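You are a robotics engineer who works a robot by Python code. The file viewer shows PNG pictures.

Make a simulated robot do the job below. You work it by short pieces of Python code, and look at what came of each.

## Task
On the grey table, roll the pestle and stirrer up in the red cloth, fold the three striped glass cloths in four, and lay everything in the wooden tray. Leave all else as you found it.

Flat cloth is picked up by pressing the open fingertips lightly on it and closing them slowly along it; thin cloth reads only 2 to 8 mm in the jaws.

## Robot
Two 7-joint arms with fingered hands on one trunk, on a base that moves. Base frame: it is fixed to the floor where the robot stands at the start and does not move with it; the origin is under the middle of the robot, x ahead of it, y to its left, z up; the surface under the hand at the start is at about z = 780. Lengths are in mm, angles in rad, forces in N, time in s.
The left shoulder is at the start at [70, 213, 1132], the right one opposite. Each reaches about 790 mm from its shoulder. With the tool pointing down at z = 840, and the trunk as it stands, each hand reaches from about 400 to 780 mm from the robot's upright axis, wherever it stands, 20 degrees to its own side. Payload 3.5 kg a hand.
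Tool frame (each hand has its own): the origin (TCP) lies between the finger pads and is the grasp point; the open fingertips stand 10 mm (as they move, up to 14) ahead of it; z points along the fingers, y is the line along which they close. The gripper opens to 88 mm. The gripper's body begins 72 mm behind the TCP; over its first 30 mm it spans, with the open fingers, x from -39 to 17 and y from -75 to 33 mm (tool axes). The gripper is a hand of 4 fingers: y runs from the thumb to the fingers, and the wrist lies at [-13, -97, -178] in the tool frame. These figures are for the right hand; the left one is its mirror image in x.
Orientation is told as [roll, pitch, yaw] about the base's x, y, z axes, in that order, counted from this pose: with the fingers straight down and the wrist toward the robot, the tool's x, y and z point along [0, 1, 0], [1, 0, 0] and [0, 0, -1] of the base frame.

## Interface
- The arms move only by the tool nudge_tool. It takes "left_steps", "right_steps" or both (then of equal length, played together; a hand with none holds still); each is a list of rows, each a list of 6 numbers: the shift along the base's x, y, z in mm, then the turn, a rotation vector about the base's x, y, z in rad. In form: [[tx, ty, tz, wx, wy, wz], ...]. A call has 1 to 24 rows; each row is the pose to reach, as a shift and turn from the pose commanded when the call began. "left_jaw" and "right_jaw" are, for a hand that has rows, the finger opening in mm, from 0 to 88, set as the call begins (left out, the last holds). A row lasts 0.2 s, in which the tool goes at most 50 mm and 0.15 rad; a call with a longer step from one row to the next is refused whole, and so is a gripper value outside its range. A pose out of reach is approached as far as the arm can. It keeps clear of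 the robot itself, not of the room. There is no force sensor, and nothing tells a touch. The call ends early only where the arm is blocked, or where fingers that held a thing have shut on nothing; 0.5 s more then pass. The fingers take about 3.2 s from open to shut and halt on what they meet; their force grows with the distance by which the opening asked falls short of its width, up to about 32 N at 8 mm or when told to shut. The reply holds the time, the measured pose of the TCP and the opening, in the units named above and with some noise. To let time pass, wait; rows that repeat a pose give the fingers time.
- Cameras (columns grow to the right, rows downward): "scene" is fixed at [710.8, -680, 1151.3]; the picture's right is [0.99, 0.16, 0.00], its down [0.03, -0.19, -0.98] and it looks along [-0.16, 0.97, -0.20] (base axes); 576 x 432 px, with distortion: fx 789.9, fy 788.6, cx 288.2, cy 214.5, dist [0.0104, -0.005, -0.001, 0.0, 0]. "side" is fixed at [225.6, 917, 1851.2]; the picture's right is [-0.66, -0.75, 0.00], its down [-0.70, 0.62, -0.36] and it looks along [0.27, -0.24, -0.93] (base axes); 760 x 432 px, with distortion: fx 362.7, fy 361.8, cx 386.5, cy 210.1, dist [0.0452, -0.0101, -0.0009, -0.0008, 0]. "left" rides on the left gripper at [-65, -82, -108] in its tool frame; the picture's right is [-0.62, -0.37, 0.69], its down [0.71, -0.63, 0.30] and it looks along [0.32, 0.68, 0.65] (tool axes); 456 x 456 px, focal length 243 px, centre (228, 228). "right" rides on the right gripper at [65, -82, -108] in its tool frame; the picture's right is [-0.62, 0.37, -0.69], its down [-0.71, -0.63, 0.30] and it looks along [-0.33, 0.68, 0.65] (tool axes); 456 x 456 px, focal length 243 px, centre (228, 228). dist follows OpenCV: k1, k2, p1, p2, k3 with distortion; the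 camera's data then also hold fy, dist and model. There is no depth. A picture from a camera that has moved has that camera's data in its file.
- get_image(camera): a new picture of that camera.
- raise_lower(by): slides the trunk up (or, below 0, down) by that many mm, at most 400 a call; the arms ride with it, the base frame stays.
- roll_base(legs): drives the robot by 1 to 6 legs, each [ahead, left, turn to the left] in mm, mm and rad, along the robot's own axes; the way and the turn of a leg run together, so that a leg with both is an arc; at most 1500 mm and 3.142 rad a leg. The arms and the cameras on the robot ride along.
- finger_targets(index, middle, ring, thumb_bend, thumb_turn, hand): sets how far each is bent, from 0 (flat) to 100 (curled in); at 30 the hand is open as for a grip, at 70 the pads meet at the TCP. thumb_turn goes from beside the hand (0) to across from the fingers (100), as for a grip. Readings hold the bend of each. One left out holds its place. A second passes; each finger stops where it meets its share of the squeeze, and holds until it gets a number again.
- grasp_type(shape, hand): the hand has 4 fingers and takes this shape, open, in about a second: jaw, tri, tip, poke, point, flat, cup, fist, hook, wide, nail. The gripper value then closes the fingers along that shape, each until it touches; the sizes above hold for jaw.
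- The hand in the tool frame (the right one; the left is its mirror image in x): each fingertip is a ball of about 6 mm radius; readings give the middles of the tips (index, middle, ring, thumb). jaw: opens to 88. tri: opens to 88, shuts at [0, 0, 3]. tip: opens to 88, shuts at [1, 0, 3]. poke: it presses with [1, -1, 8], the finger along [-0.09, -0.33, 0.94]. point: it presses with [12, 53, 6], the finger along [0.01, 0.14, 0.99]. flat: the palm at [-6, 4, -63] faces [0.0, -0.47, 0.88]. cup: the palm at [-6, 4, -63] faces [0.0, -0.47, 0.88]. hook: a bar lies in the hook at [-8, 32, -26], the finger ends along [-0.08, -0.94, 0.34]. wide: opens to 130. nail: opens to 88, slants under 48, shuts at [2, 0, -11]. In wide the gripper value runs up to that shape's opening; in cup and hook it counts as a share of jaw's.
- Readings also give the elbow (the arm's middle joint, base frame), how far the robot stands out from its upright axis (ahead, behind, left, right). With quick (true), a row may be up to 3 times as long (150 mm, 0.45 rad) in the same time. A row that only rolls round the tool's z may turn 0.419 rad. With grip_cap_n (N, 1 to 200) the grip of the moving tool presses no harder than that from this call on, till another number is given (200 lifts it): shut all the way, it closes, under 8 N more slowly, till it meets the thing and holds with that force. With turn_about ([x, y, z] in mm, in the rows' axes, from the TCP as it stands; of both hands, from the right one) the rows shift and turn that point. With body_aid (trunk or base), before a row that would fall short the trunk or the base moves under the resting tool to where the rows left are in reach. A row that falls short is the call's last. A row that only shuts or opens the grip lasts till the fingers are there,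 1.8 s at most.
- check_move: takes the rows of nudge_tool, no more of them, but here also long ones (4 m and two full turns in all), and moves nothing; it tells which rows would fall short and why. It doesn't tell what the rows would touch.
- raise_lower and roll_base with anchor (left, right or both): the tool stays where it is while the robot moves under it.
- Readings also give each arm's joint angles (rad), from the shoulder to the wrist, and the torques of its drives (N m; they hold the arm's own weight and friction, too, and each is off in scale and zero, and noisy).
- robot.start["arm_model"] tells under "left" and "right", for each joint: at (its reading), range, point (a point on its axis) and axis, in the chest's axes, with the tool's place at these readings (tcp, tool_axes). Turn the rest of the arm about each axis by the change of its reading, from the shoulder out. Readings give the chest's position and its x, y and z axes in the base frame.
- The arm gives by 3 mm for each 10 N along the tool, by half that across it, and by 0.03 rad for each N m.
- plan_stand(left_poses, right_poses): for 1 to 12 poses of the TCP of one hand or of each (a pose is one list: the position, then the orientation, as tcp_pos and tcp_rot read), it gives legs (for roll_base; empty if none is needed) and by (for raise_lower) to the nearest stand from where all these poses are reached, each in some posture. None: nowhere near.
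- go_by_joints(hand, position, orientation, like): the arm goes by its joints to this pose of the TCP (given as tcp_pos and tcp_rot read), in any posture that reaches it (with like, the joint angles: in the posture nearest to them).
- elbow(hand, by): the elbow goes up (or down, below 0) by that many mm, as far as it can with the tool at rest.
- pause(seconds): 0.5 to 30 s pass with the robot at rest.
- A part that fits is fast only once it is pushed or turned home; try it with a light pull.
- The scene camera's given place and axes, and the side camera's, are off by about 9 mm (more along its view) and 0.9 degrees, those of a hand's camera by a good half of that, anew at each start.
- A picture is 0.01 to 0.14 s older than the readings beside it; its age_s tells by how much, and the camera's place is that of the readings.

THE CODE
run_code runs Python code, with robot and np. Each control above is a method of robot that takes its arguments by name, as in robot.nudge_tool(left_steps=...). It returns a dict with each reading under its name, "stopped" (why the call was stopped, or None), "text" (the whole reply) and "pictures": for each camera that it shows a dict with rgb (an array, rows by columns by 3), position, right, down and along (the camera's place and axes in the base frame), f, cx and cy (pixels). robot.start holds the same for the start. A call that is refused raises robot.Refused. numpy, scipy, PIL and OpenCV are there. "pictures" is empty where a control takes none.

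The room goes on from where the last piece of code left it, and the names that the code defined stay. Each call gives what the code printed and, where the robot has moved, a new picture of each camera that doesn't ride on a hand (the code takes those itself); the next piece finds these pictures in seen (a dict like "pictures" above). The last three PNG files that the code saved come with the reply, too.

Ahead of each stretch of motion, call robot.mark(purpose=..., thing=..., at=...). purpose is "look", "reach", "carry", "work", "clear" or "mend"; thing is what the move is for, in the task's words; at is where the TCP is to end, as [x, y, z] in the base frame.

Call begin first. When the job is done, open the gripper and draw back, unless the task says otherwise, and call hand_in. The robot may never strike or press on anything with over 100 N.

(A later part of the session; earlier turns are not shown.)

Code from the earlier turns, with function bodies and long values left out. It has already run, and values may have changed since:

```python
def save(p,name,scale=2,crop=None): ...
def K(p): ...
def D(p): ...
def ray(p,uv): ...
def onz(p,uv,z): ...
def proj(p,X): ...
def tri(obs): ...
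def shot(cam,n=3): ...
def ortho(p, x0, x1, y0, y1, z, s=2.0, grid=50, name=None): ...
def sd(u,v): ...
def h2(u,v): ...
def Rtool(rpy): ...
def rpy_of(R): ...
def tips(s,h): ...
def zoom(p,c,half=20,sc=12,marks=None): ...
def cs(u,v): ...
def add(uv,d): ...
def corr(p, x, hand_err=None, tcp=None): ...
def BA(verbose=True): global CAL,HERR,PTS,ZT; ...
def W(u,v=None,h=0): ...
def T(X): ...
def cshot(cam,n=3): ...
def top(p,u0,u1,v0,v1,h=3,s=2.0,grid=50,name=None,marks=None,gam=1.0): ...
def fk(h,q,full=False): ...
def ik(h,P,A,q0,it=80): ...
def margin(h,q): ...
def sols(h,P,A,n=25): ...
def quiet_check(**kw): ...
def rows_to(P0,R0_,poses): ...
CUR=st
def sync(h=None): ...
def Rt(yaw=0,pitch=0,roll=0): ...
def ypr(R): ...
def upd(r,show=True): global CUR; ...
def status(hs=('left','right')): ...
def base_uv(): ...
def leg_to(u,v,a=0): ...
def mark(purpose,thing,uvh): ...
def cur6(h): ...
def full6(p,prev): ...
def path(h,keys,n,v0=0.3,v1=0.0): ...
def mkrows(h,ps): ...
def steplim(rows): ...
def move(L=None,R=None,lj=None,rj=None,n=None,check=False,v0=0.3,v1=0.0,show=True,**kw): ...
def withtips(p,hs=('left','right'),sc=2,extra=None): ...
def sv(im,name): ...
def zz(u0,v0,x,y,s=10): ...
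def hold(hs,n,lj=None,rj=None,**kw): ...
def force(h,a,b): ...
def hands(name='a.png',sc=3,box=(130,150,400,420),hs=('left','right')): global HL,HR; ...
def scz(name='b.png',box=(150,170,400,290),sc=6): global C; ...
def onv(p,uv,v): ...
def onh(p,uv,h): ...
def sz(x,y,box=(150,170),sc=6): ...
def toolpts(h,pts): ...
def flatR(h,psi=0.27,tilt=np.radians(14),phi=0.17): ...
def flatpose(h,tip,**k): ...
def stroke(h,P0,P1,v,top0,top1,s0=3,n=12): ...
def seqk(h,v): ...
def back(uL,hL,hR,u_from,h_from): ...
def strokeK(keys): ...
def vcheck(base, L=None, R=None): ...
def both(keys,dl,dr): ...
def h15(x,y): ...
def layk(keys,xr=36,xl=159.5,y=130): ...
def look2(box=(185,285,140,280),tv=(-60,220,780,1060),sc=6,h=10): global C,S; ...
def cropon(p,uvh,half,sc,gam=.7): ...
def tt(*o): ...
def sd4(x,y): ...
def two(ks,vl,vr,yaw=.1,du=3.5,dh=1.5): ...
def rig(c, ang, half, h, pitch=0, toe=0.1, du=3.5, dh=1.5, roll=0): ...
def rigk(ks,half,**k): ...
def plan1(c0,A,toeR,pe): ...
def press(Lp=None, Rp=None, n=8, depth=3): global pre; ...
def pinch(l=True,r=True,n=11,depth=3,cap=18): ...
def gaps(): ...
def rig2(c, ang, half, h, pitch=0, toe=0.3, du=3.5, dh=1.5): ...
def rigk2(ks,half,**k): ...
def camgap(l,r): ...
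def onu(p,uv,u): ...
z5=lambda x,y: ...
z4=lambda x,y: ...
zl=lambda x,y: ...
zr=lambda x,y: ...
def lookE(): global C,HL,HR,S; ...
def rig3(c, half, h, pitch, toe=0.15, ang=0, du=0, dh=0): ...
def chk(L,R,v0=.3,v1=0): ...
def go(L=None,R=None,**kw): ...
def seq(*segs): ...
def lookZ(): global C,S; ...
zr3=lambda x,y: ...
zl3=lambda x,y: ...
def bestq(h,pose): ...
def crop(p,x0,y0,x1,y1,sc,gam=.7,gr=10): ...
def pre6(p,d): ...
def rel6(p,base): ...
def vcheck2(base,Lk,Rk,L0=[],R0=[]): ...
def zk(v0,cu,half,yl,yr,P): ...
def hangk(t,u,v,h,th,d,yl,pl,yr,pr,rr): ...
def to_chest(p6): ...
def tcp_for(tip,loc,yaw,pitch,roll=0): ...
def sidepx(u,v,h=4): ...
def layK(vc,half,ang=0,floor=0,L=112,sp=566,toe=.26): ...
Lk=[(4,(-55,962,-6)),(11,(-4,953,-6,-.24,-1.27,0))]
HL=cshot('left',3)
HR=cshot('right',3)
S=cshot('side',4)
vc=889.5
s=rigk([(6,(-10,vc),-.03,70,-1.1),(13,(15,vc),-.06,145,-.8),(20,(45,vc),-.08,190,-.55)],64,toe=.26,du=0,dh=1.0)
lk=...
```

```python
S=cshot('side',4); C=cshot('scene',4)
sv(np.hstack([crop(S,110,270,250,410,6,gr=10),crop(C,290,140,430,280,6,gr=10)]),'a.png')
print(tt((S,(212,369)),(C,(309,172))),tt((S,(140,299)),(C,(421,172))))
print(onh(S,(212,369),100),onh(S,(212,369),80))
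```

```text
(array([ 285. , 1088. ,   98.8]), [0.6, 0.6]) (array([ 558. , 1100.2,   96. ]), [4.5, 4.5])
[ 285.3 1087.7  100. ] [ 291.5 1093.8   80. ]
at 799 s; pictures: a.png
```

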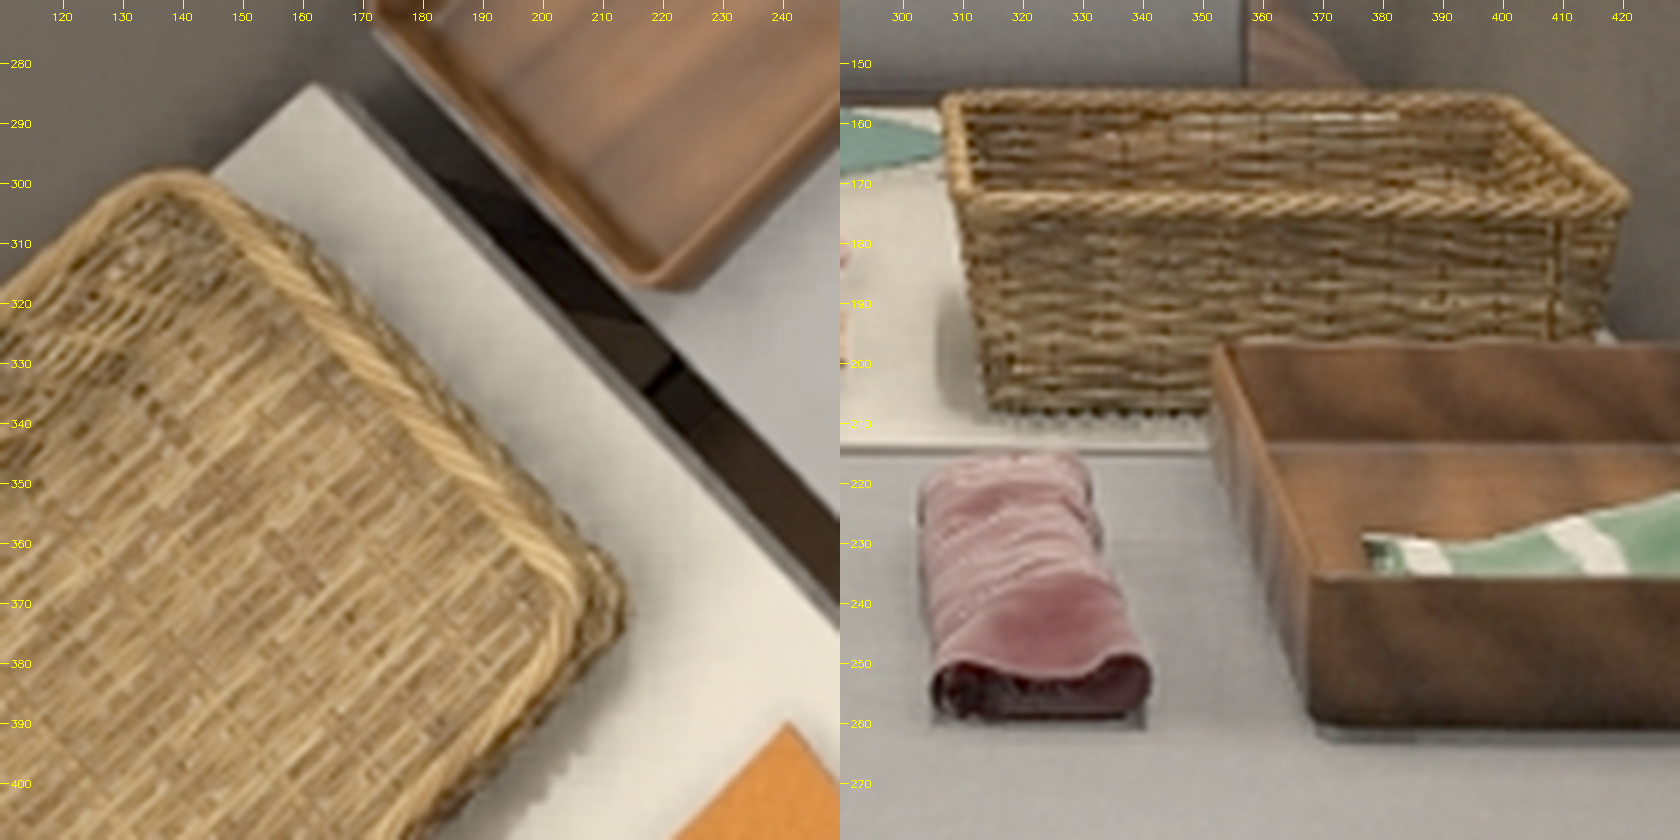

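```python
def rigy(ks,half,dy,**k):
    L,R=rigk(ks,half,**k); f=lambda K:[(t,tuple(p[:3])+(p[3]+dy,)+tuple(p[4:])) for t,p in K]; return f(L),f(R)
s=rigy([(6,(-10,vc),-.03,70,-1.1),(13,(15,vc),-.06,145,-.8),(20,(45,vc+8),-.08,195,-.55)],64,.04,toe=.25,du=0,dh=1.0)
print([camgap(a[1],b[1]) for a,b in zip(*s)])
mark('carry','blue striped glass cloth',(470,830,33))
go(*s); gaps(); print(T(CUR['left_elbow']),T(CUR['right_elbow']))
C=cshot('scene',2); hands(sc=1.8,box=(0,0,456,456)); sv(crop(C,130,100,270,240,7,gr=20),'b.png')
```

```text
[68.2, 68.8, 64.7]
t804.2 L uvh [ 47.8 960.7 194.5] err [-2.3 -0.6 -1.5] ypr [-0.29 -0.55 -0.  ] open 0.0 q [ 0.86  0.76  2.15  2.06  0.33  0.96 -1.79] tiph [194.1 195.9 196.3 188.9]
t804.2 R uvh [ 38.8 834.1 192.6] err [-1.1  0.4 -1.4] ypr [ 0.21 -0.55  0.  ] open 0.0 q [ 0.67  0.49  2.2   2.05 -0.19  1.19 -2.39] tiph [190.9 190.6 191.2 183.5]
left [[-4.6, 9.0, 6.0], [9.6, 8.4, 3.5], [23.3, 4.5, 0.6], [-0.9, -5.3, 3.3]] gap [15.  17.3]
right [[7.4, 3.7, 4.3], [-9.5, 2.6, 3.9], [-23.5, -0.1, 1.5], [1.3, -10.9, 4.0]] gap [15.8 17.3]
[-288.51942258 1271.15532992  258.4       ] [-286.44069501  542.14196318  196.3       ]
at 804 s; pictures: scene, side, a.png, b.png
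```

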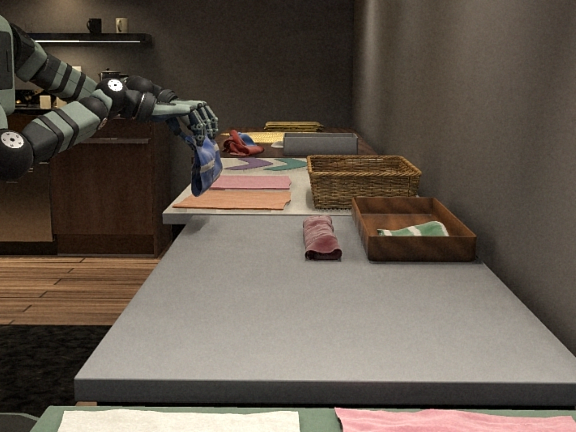

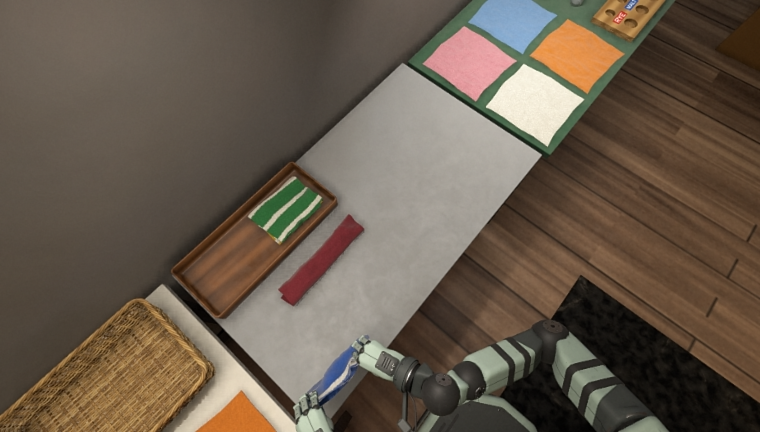

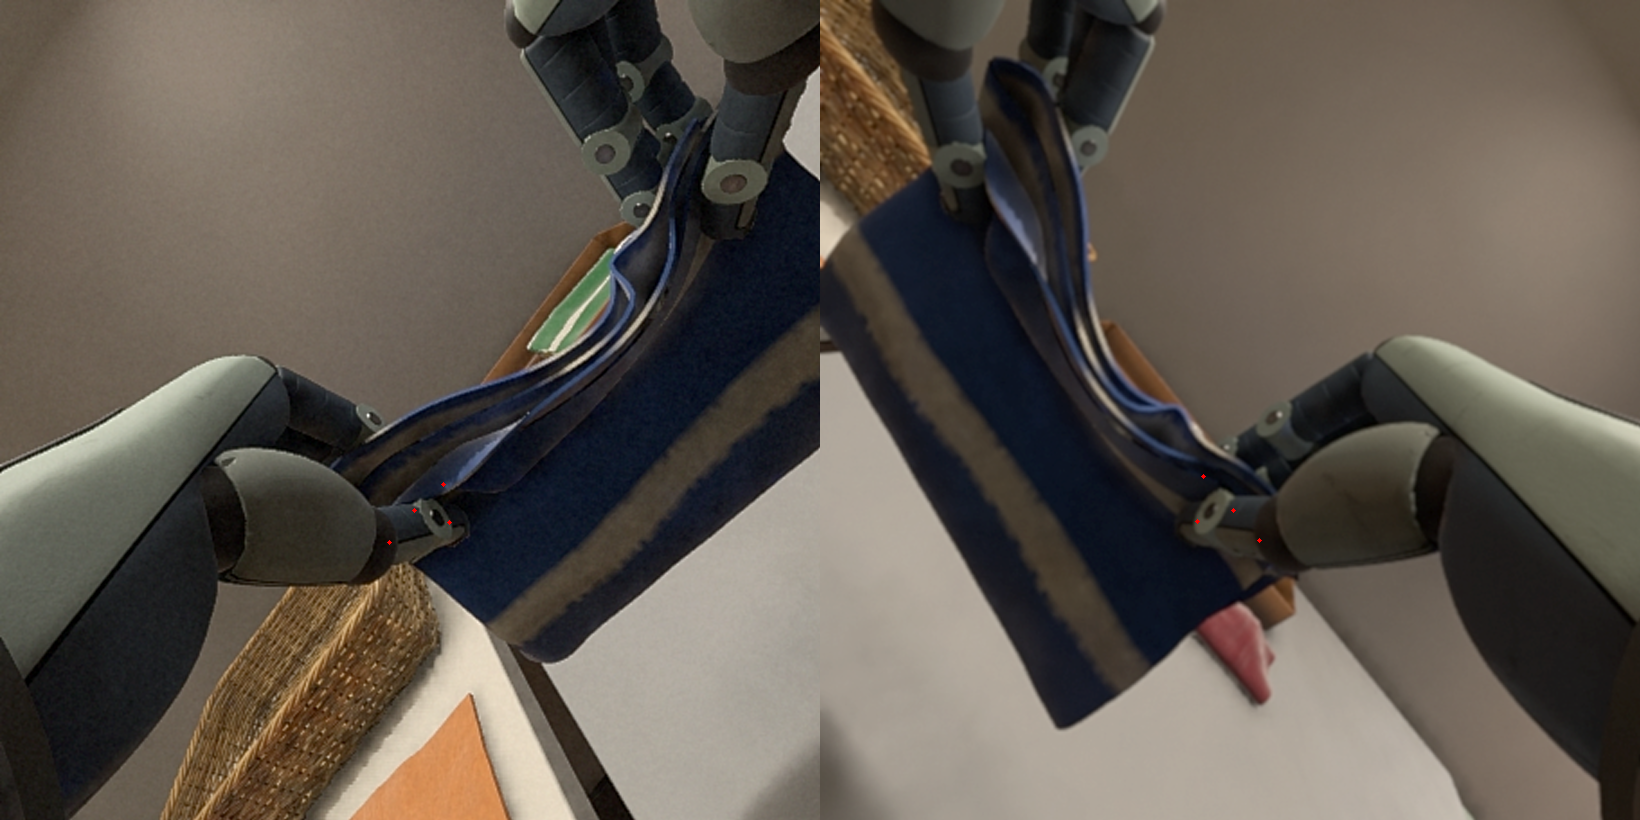

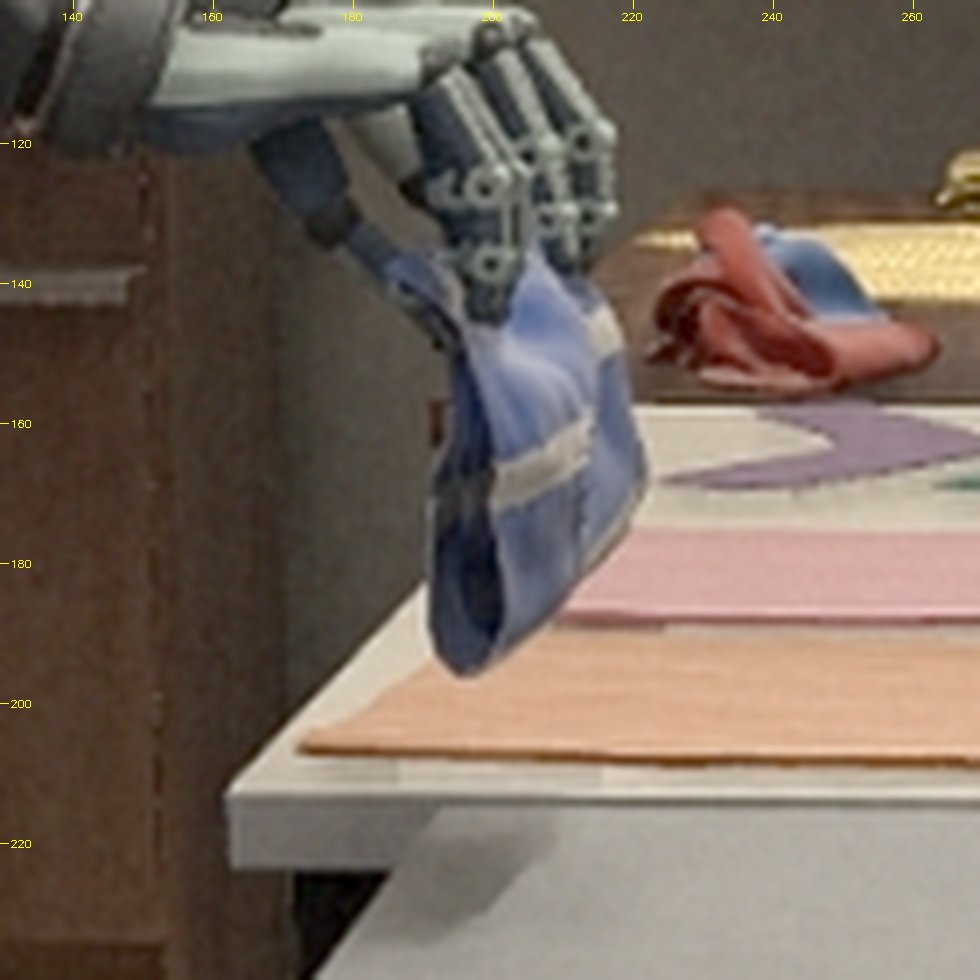

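```python
print(onv(C,(196,196),803),onv(C,(222,167),985),onv(C,(219,175),985))
upd(robot.roll_base(legs=[leg_to(-208,798)]),False); sync(); print(base_uv()); status()
l=cur6('left'); r=cur6('right'); print(np.linalg.norm(l[:3]-r[:3]))
lk=rigy([(9,(528,894),-.07,146,-.55),(14,(531,894),-.07,106,-.55)],63.8,.04,toe=.25,du=0,dh=1.0)
mark('carry','blue striped glass cloth',(470,830,33))
go(*lk,v1=.3); gaps(); print(T(CUR['left_elbow']),T(CUR['right_elbow']))
C=cshot('scene',2); S=cshot('side',3); hands(sc=1.8,box=(0,0,456,456)); sv(crop(C,320,130,500,270,6,gr=20),'b.png'); top(S,200,620,740,1200,20,2.4,name='c.png',grid=20,gam=.7)
```

```text
[ 40.7 803.   82.6] [ 79.5 985.  122.7] [ 72.3 985.  103.8]
(array([-212.4,  796.8]), -0.005, 1199.1)
t807.1 L uvh [373.1 882.4 194.8] err [0. 0. 0.] ypr [-0.3  -0.55 -0.  ] open 0.0 q [ 0.87  0.72  2.15  1.98  0.34  0.92 -1.8 ] tiph [194.4 196.2 196.6 189.2]
t807.1 R uvh [362.8 755.8 192.2] err [0. 0. 0.] ypr [ 0.2  -0.55  0.  ] open 0.0 q [ 0.66  0.45  2.25  1.98 -0.11  1.15 -2.37] tiph [190.5 190.2 190.8 183.1]
127.01968351401298
t812.1 L uvh [537.2 957.3 108. ] err [ 1.7 -0.3  1. ] ypr [-0.28 -0.55 -0.01] open 0.0 q [ 1.02  0.47  2.05  0.99  0.17  0.25 -2.03] tiph [107.6 109.4 109.7 102.4]
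t812.1 R uvh [527.6 829.1 105.3] err [ 1.  -1.2  0.3] ypr [ 0.22 -0.55  0.  ] open 0.0 q [ 1.   -0.03  2.1   0.76 -0.09  0.51 -2.26] tiph [103.6 103.3 103.9  96.2]
left [[-4.6, 9.0, 6.0], [9.6, 8.4, 3.5], [23.3, 4.5, 0.6], [-0.9, -5.3, 3.3]] gap [15.  17.3]
right [[7.4, 3.7, 4.3], [-9.5, 2.6, 3.9], [-23.5, -0.1, 1.5], [1.3, -10.9, 4.0]] gap [15.8 17.3]
[  97.5360429  1120.62351409  265.4       ] [110.29164504 617.14509885 250.5       ]
at 812 s; pictures: scene, side, a.png, b.png, c.png
```

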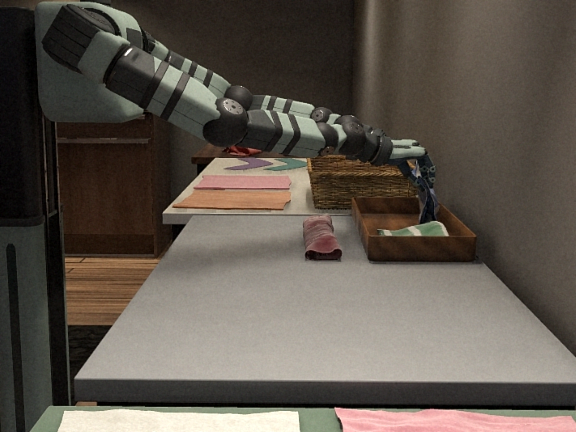

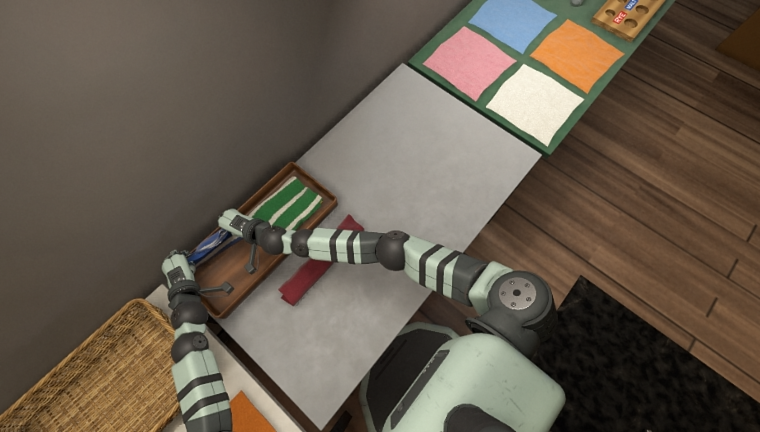

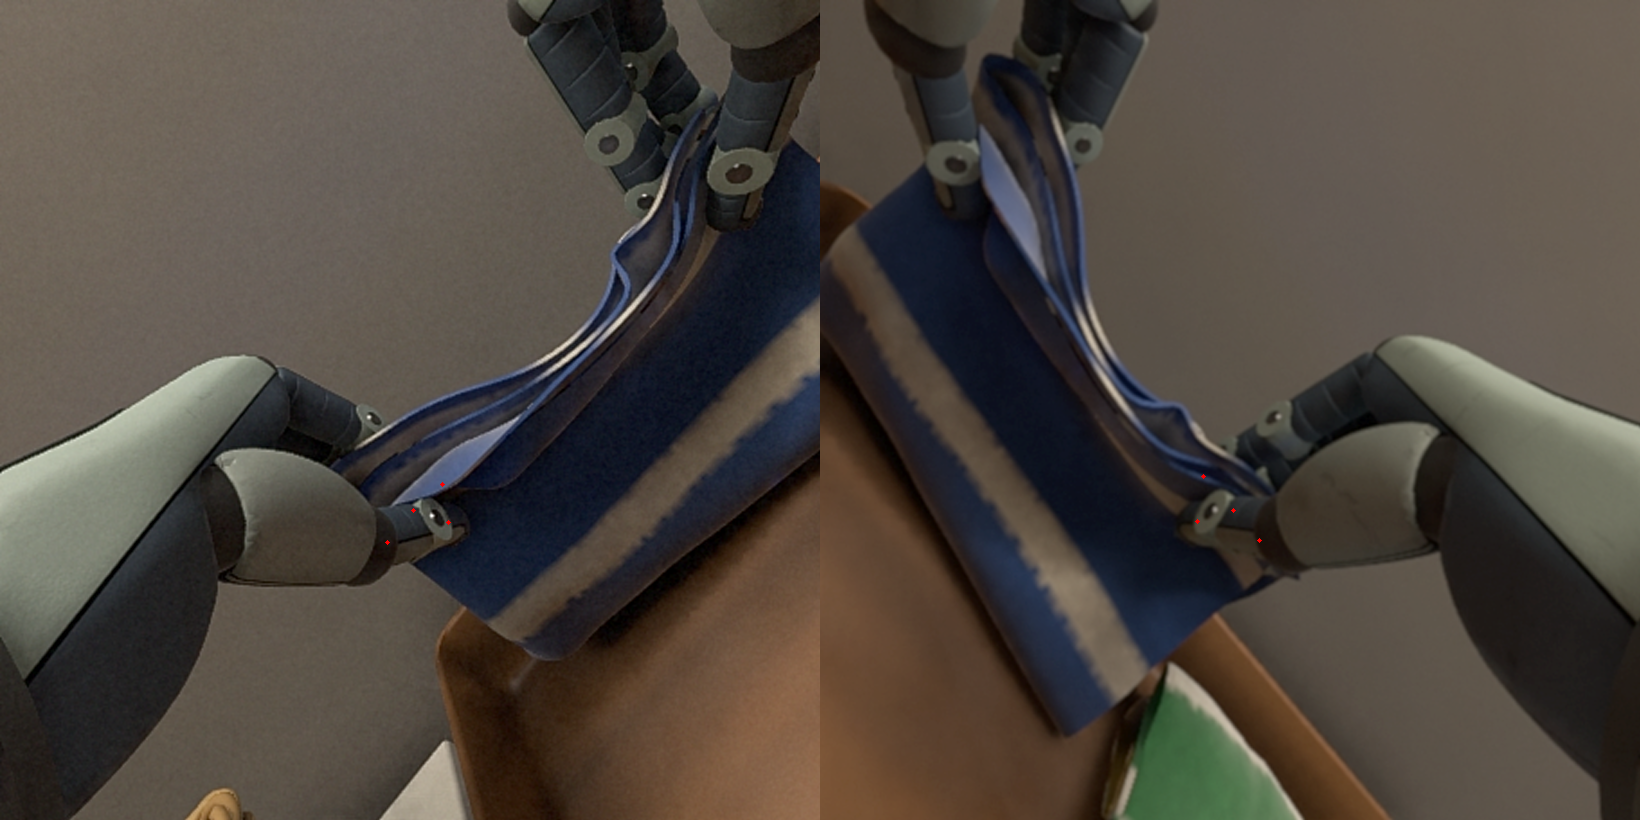

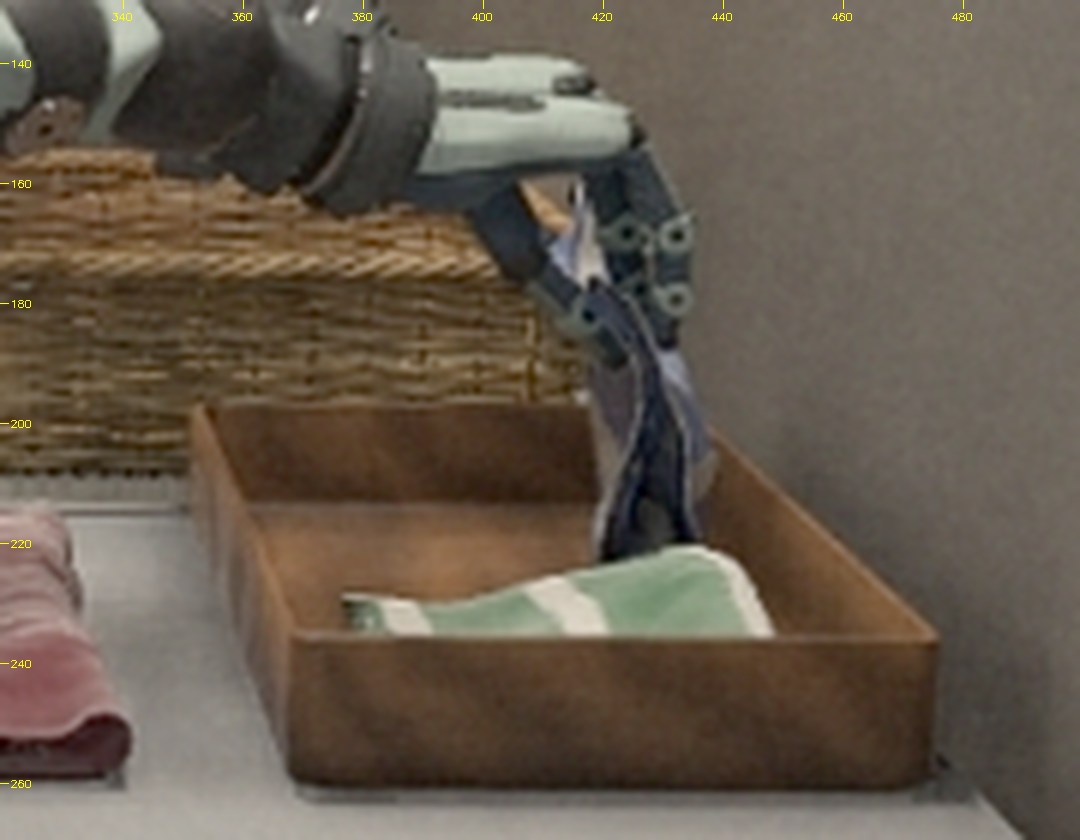

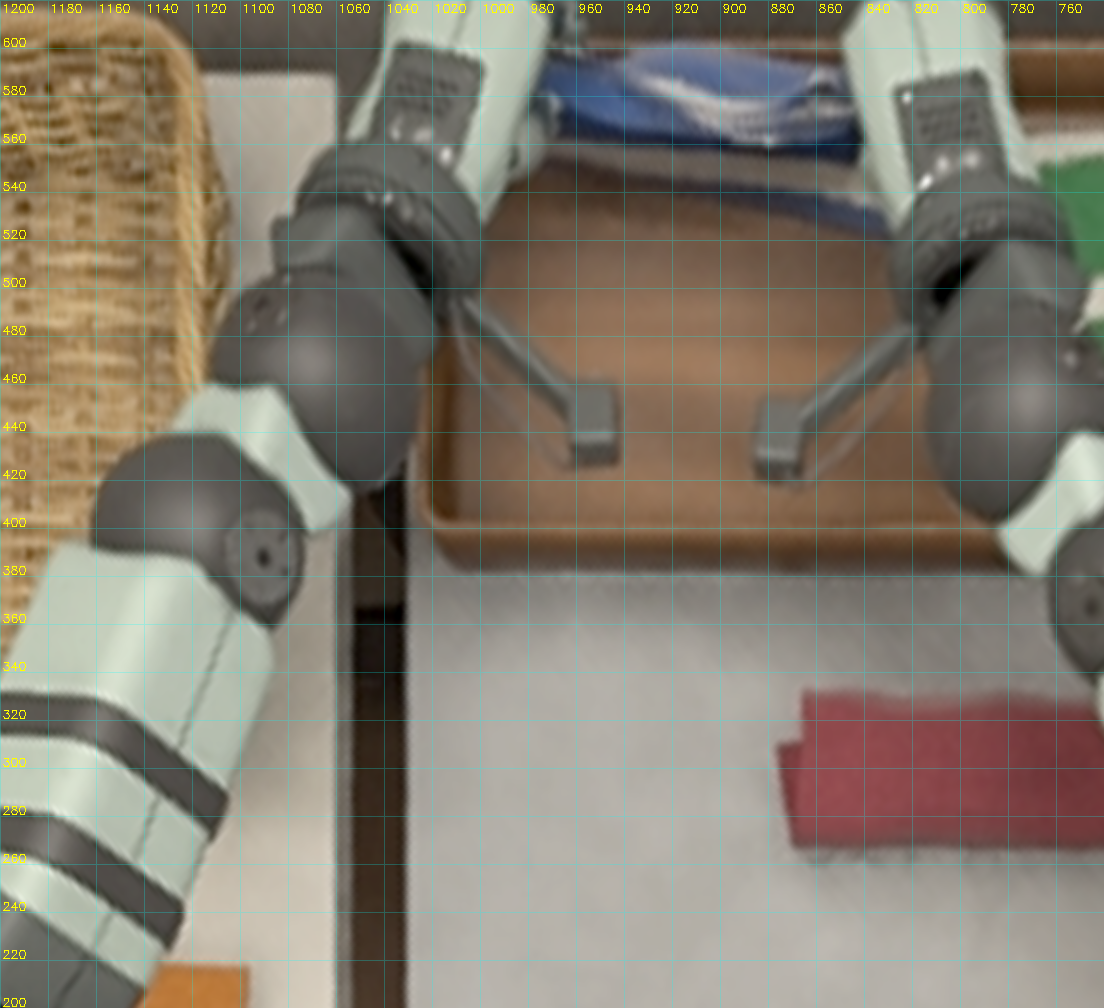

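```python
A=rigy([(3,(532,894),-.04,121,-.55),(8,(542,894),.11,121,-.55),(12,(542,894),.11,100,-.55)],63.8,-.02,toe=.25,du=0,dh=1.0)
A=([(t,p[:2]+(p[2]-(3 if t>3 else 0),)+p[3:]) for t,p in A[0]],[(t,p[:2]+(p[2]+(4 if t>3 else 0),)+p[3:]) for t,p in A[1]])
print(np.round(A[0][-1][1],2),np.round(A[1][-1][1],2))
go(*A,v1=.4); print(T(CUR['left_elbow']))
C=cshot('scene',2); S=cshot('side',3); hands(sc=1.8,box=(0,0,456,456)); sv(crop(C,320,130,500,270,6,gr=20),'b.png'); top(S,380,620,740,1060,15,3.4,name='c.png',grid=20,gam=.7)
```

```text
[535.   957.41  98.    -0.16  -0.55   0.  ] [549.   830.59 103.     0.34  -0.55   0.  ]
t815.1 L uvh [536.9 957.2  99.5] err [ 1.9 -0.2  1.5] ypr [-0.16 -0.55 -0.  ] open 0.0 q [ 0.99  0.44  2.04  1.02  0.08  0.4  -2.01] tiph [ 99.1 100.9 102.   93.9]
t815.1 R uvh [552.4 830.9 102.8] err [ 3.3  0.3 -0.2] ypr [ 0.34 -0.55  0.  ] open 0.0 q [ 1.15 -0.18  2.16  0.28  0.06  0.15 -2.28] tiph [101.1 100.8 101.4  93.7]
[  95.59620864 1113.82373152  256.6       ]
at 815 s; pictures: scene, side, a.png, b.png, c.png
```

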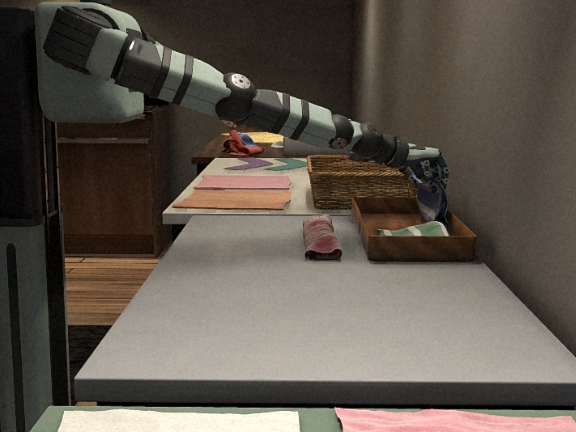

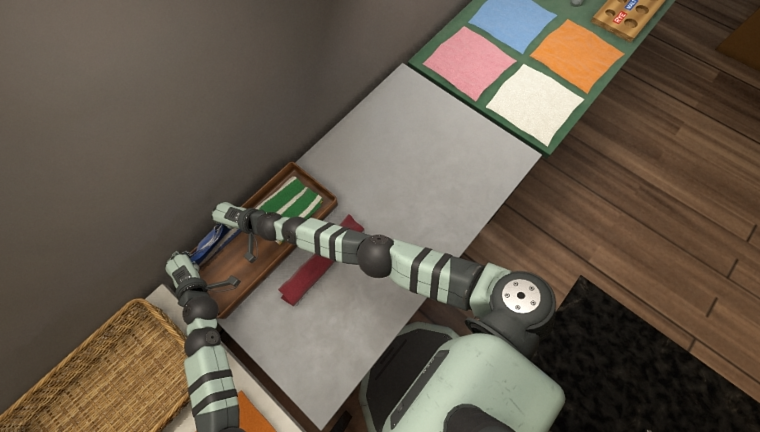

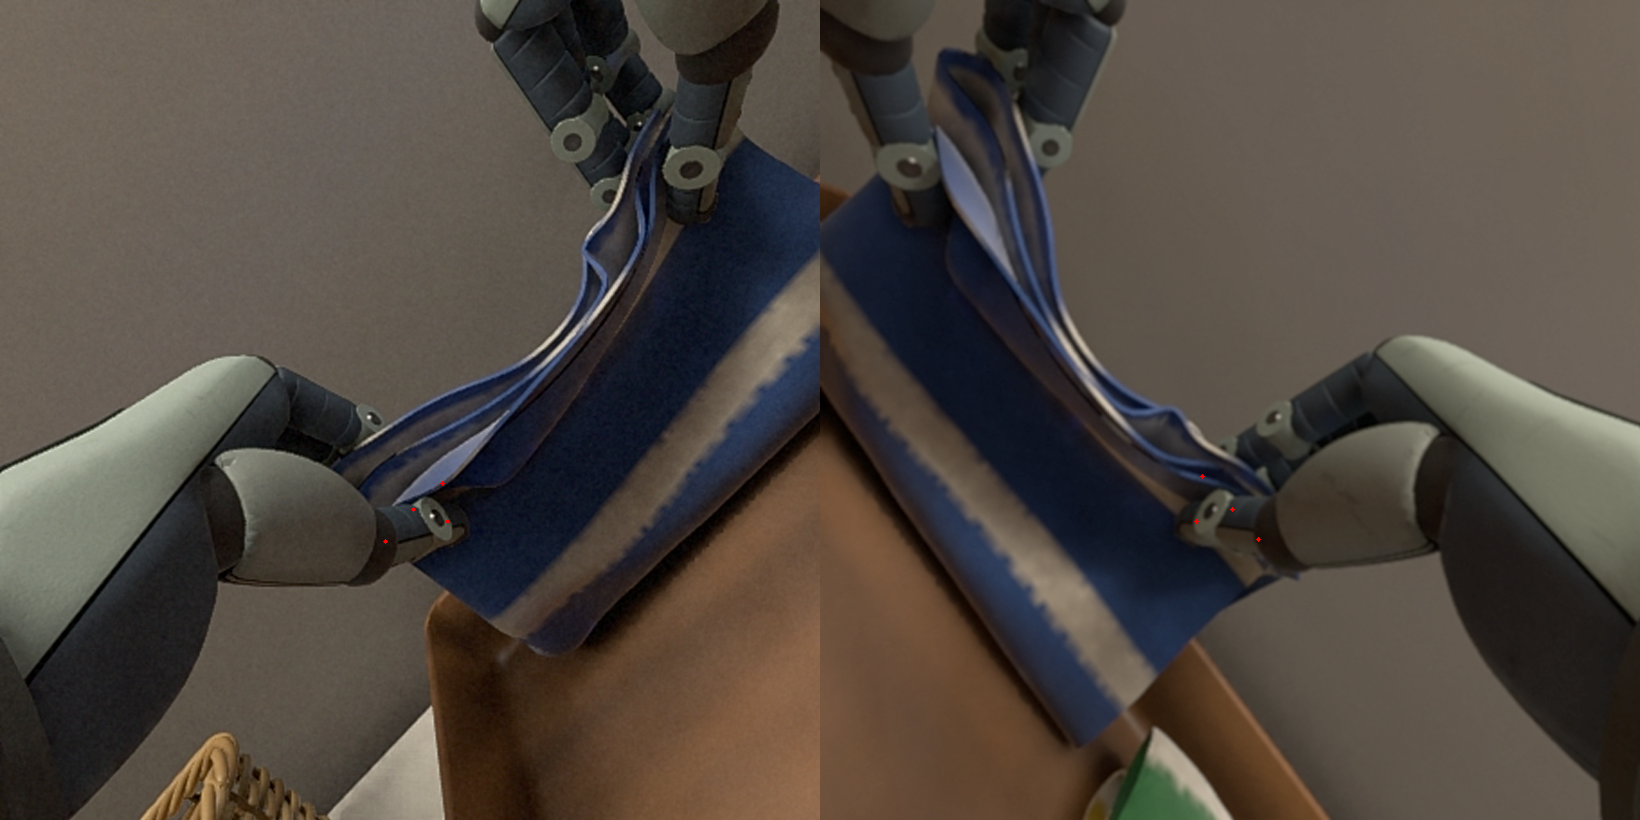

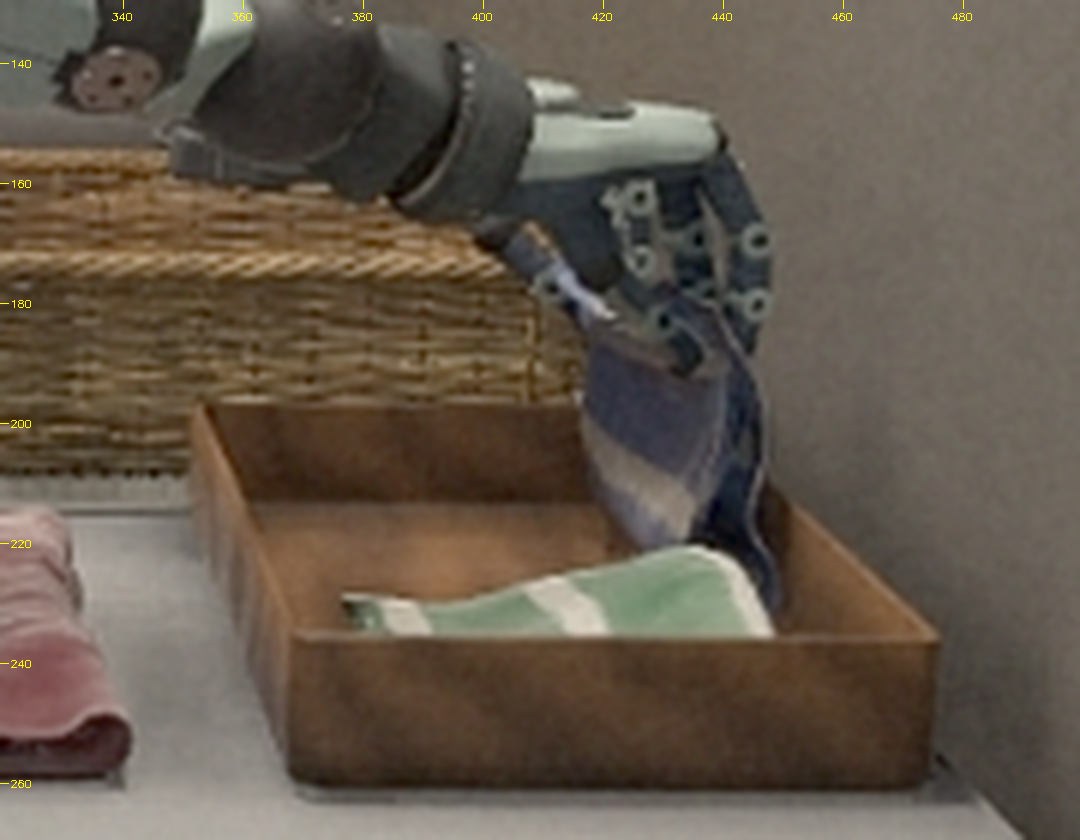

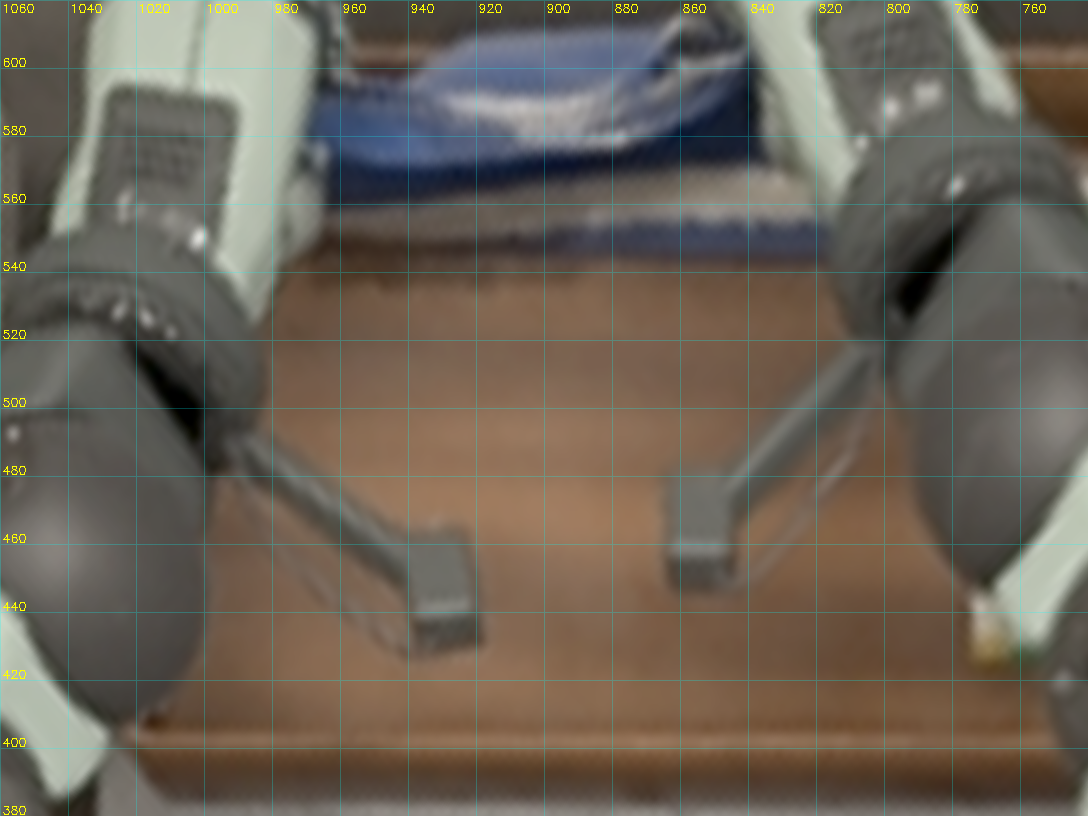

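```python
lk=rigy([(6,(506,894),.02,68,-.55),(13,(470,894),-.07,34,-.55)],63.8,.04,toe=.25,du=0,dh=1.0)
go(*lk,v0=.5); gaps(); print(T(CUR['left_elbow']))
C=cshot('scene',2); S=cshot('side',3); hands(sc=1.8,box=(0,0,456,456)); sv(crop(C,290,130,490,270,5.5,gr=20),'b.png'); top(S,380,620,740,1060,15,3.4,name='c.png',grid=20,gam=.7)
```

```text
t818.4 L uvh [476.4 957.6  36.2] err [2.  0.  1.2] ypr [-0.28 -0.55  0.  ] open 0.0 q [ 0.81  0.56  2.01  1.19 -0.02  0.3  -2.07] tiph [35.7 37.6 38.8 30.6]
t818.4 R uvh [466.  829.5  33.9] err [ 0.4 -0.9  0.9] ypr [ 0.23 -0.55 -0.  ] open 0.0 q [ 0.8   0.07  1.98  0.98 -0.27  0.55 -2.28] tiph [32.2 31.9 32.6 24.8]
left [[-4.6, 9.0, 6.0], [9.6, 8.4, 3.5], [23.7, 4.6, -0.2], [-0.9, -5.3, 3.3]] gap [15.  17.3]
right [[7.0, 3.4, 4.1], [-9.5, 2.6, 3.9], [-23.5, -0.1, 1.5], [1.3, -10.9, 4.0]] gap [15.4 17.3]
[  55.36490623 1144.36030478  224.4       ]
at 818 s; pictures: scene, side, a.png, b.png, c.png
```

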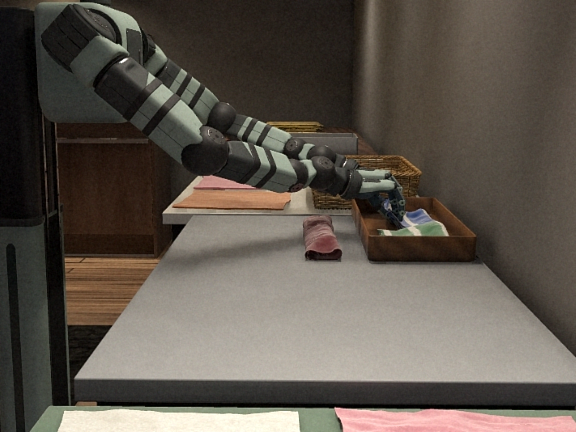

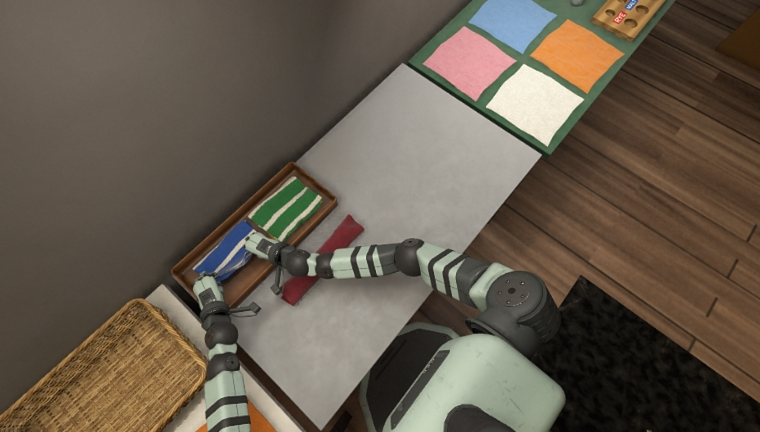

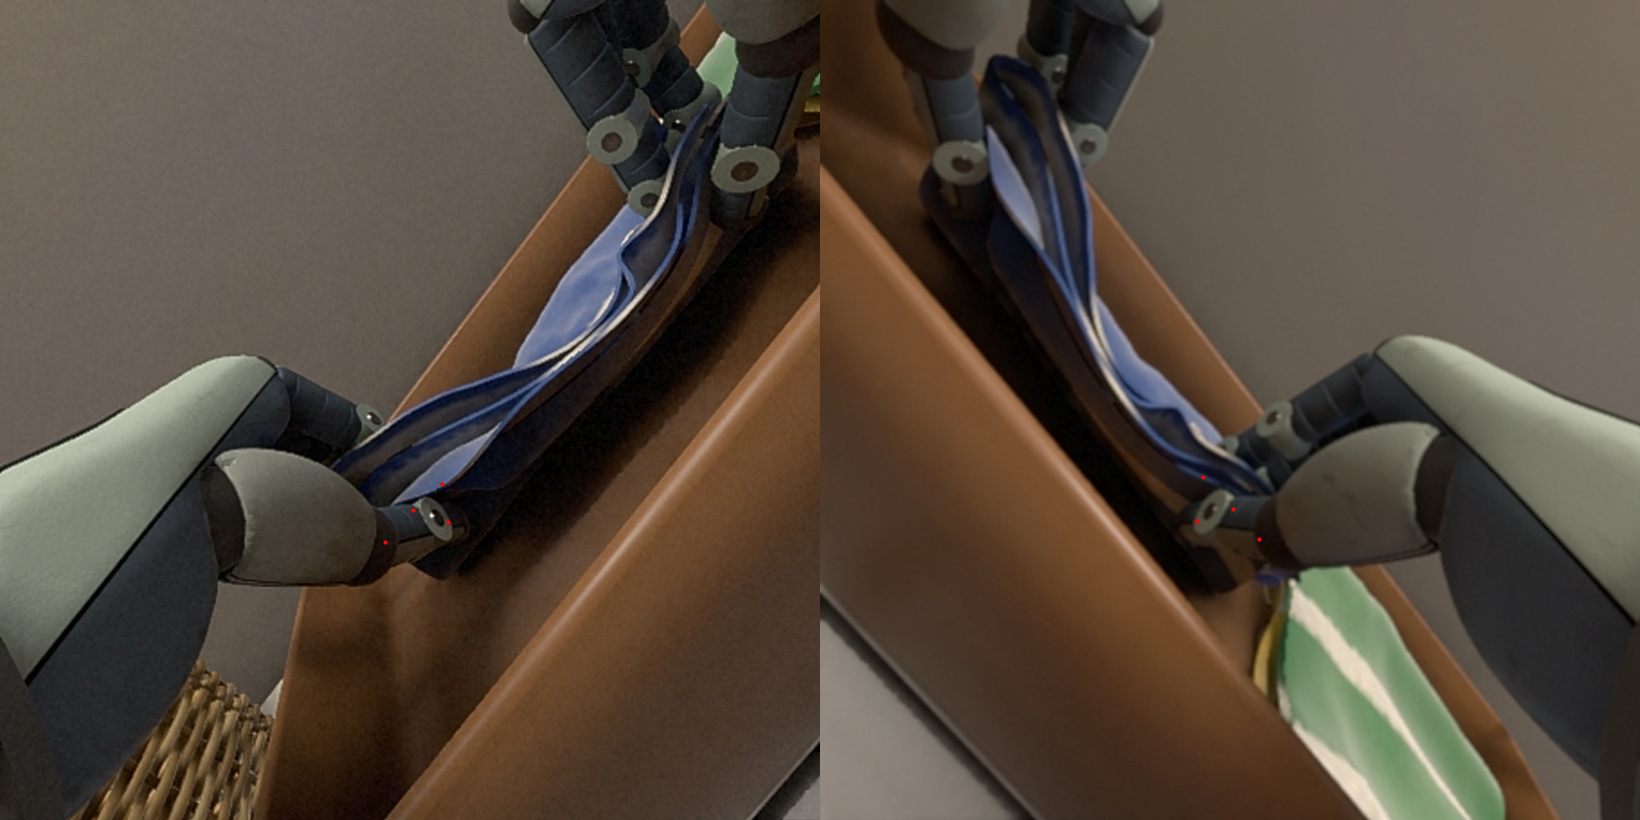

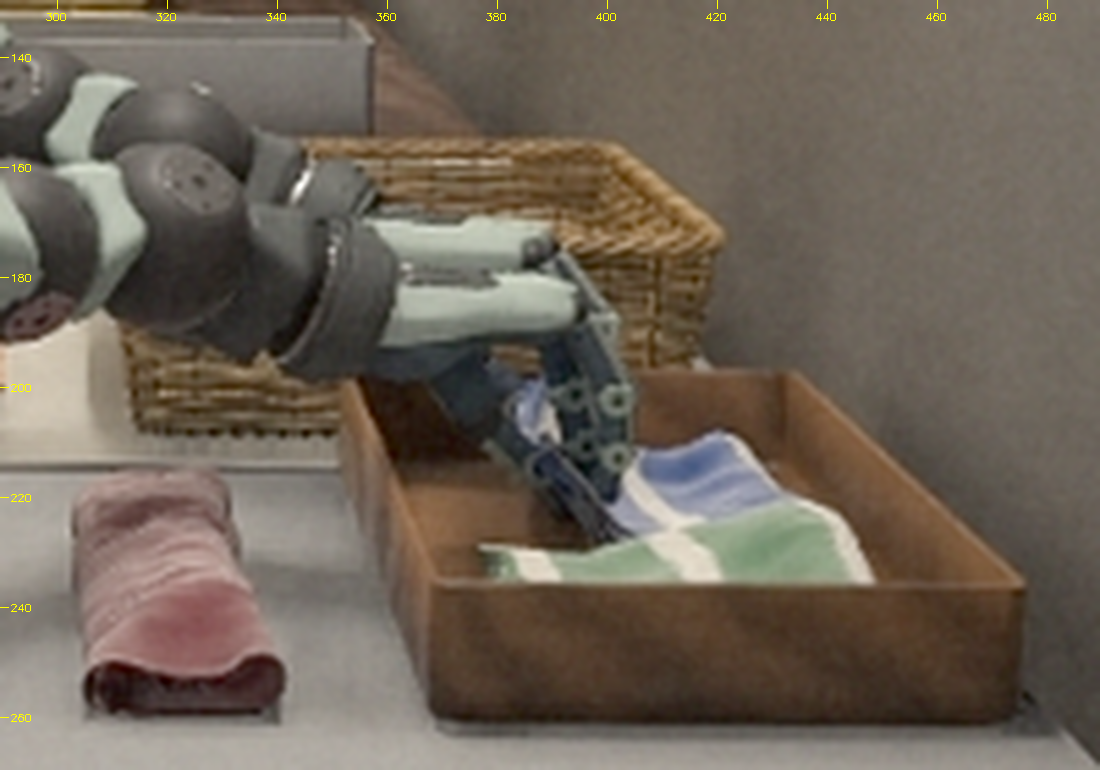

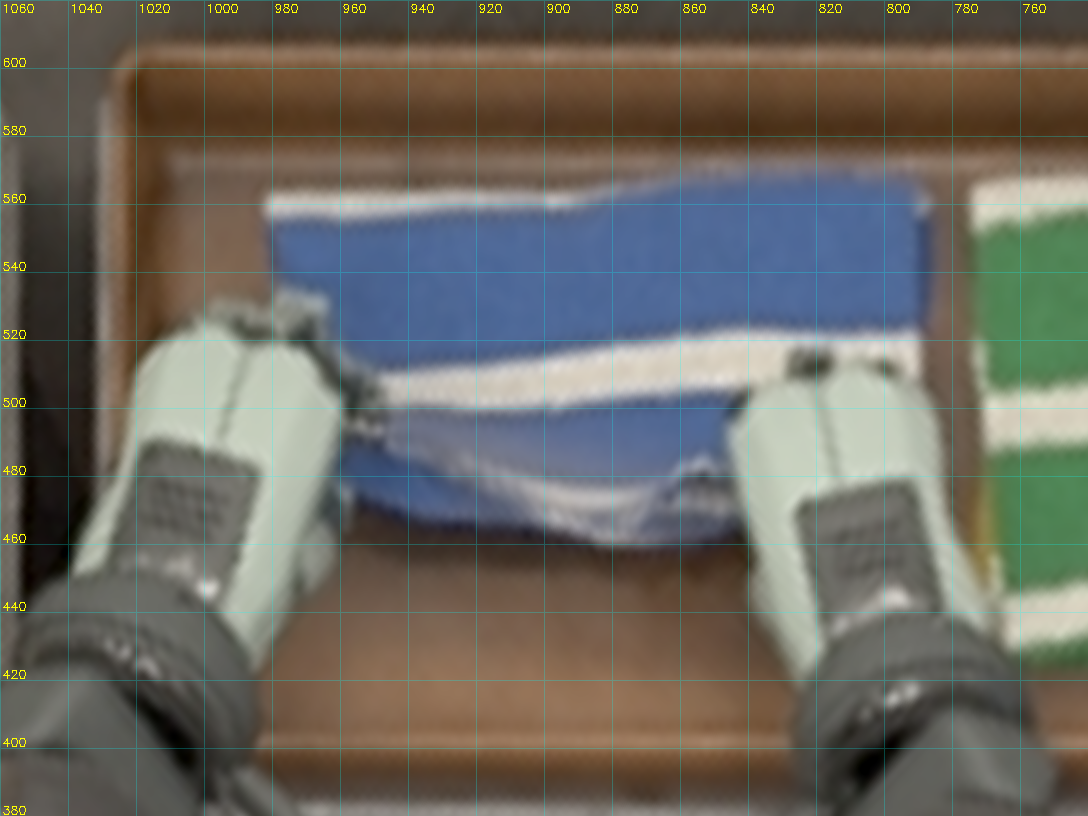

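```python
lk=rigy([(4,(465,894),-.07,36,-.55),(9,(444,894),-.05,44,-.55),(16,(422,890),0,122,-.6)],64.5,.03,toe=.25,du=0,dh=1.0)
mark('clear','blue striped glass cloth',lk[1][-1][1])
go(*lk,lj=22,rj=22); print(T(CUR['left_elbow']))
C=cshot('scene',3); S=cshot('side',3); HL=cshot('left',4); HR=cshot('right',4)
sv(np.hstack([crop(HL,240,140,456,430,3.6,.5,20),crop(HR,0,140,216,430,3.6,.5,20)]),'a.png'); sv(crop(C,290,130,490,270,5.5,gr=20),'b.png'); top(S,220,620,540,1060,15,2.4,name='c.png',grid=20,gam=.7)
```

```text
t822.7 L uvh [423.9 954.8 123.4] err [1.9 0.3 0.4] ypr [-0.22 -0.59  0.  ] open 23.0 q [ 0.76  0.77  2.08  1.71 -0.02  0.64 -2.03] tiph [130.6 130.  133.  112.4]
t822.7 R uvh [423.7 824.8 120.9] err [ 1.7 -0.7 -0.1] ypr [ 0.28 -0.59 -0.  ] open 22.4 q [ 0.8   0.27  1.99  1.49 -0.25  0.81 -2.32] tiph [126.7 127.9 131.  108.8]
[  24.55741825 1198.03281809  241.6       ]
at 823 s; pictures: scene, side, a.png, b.png, c.png
```

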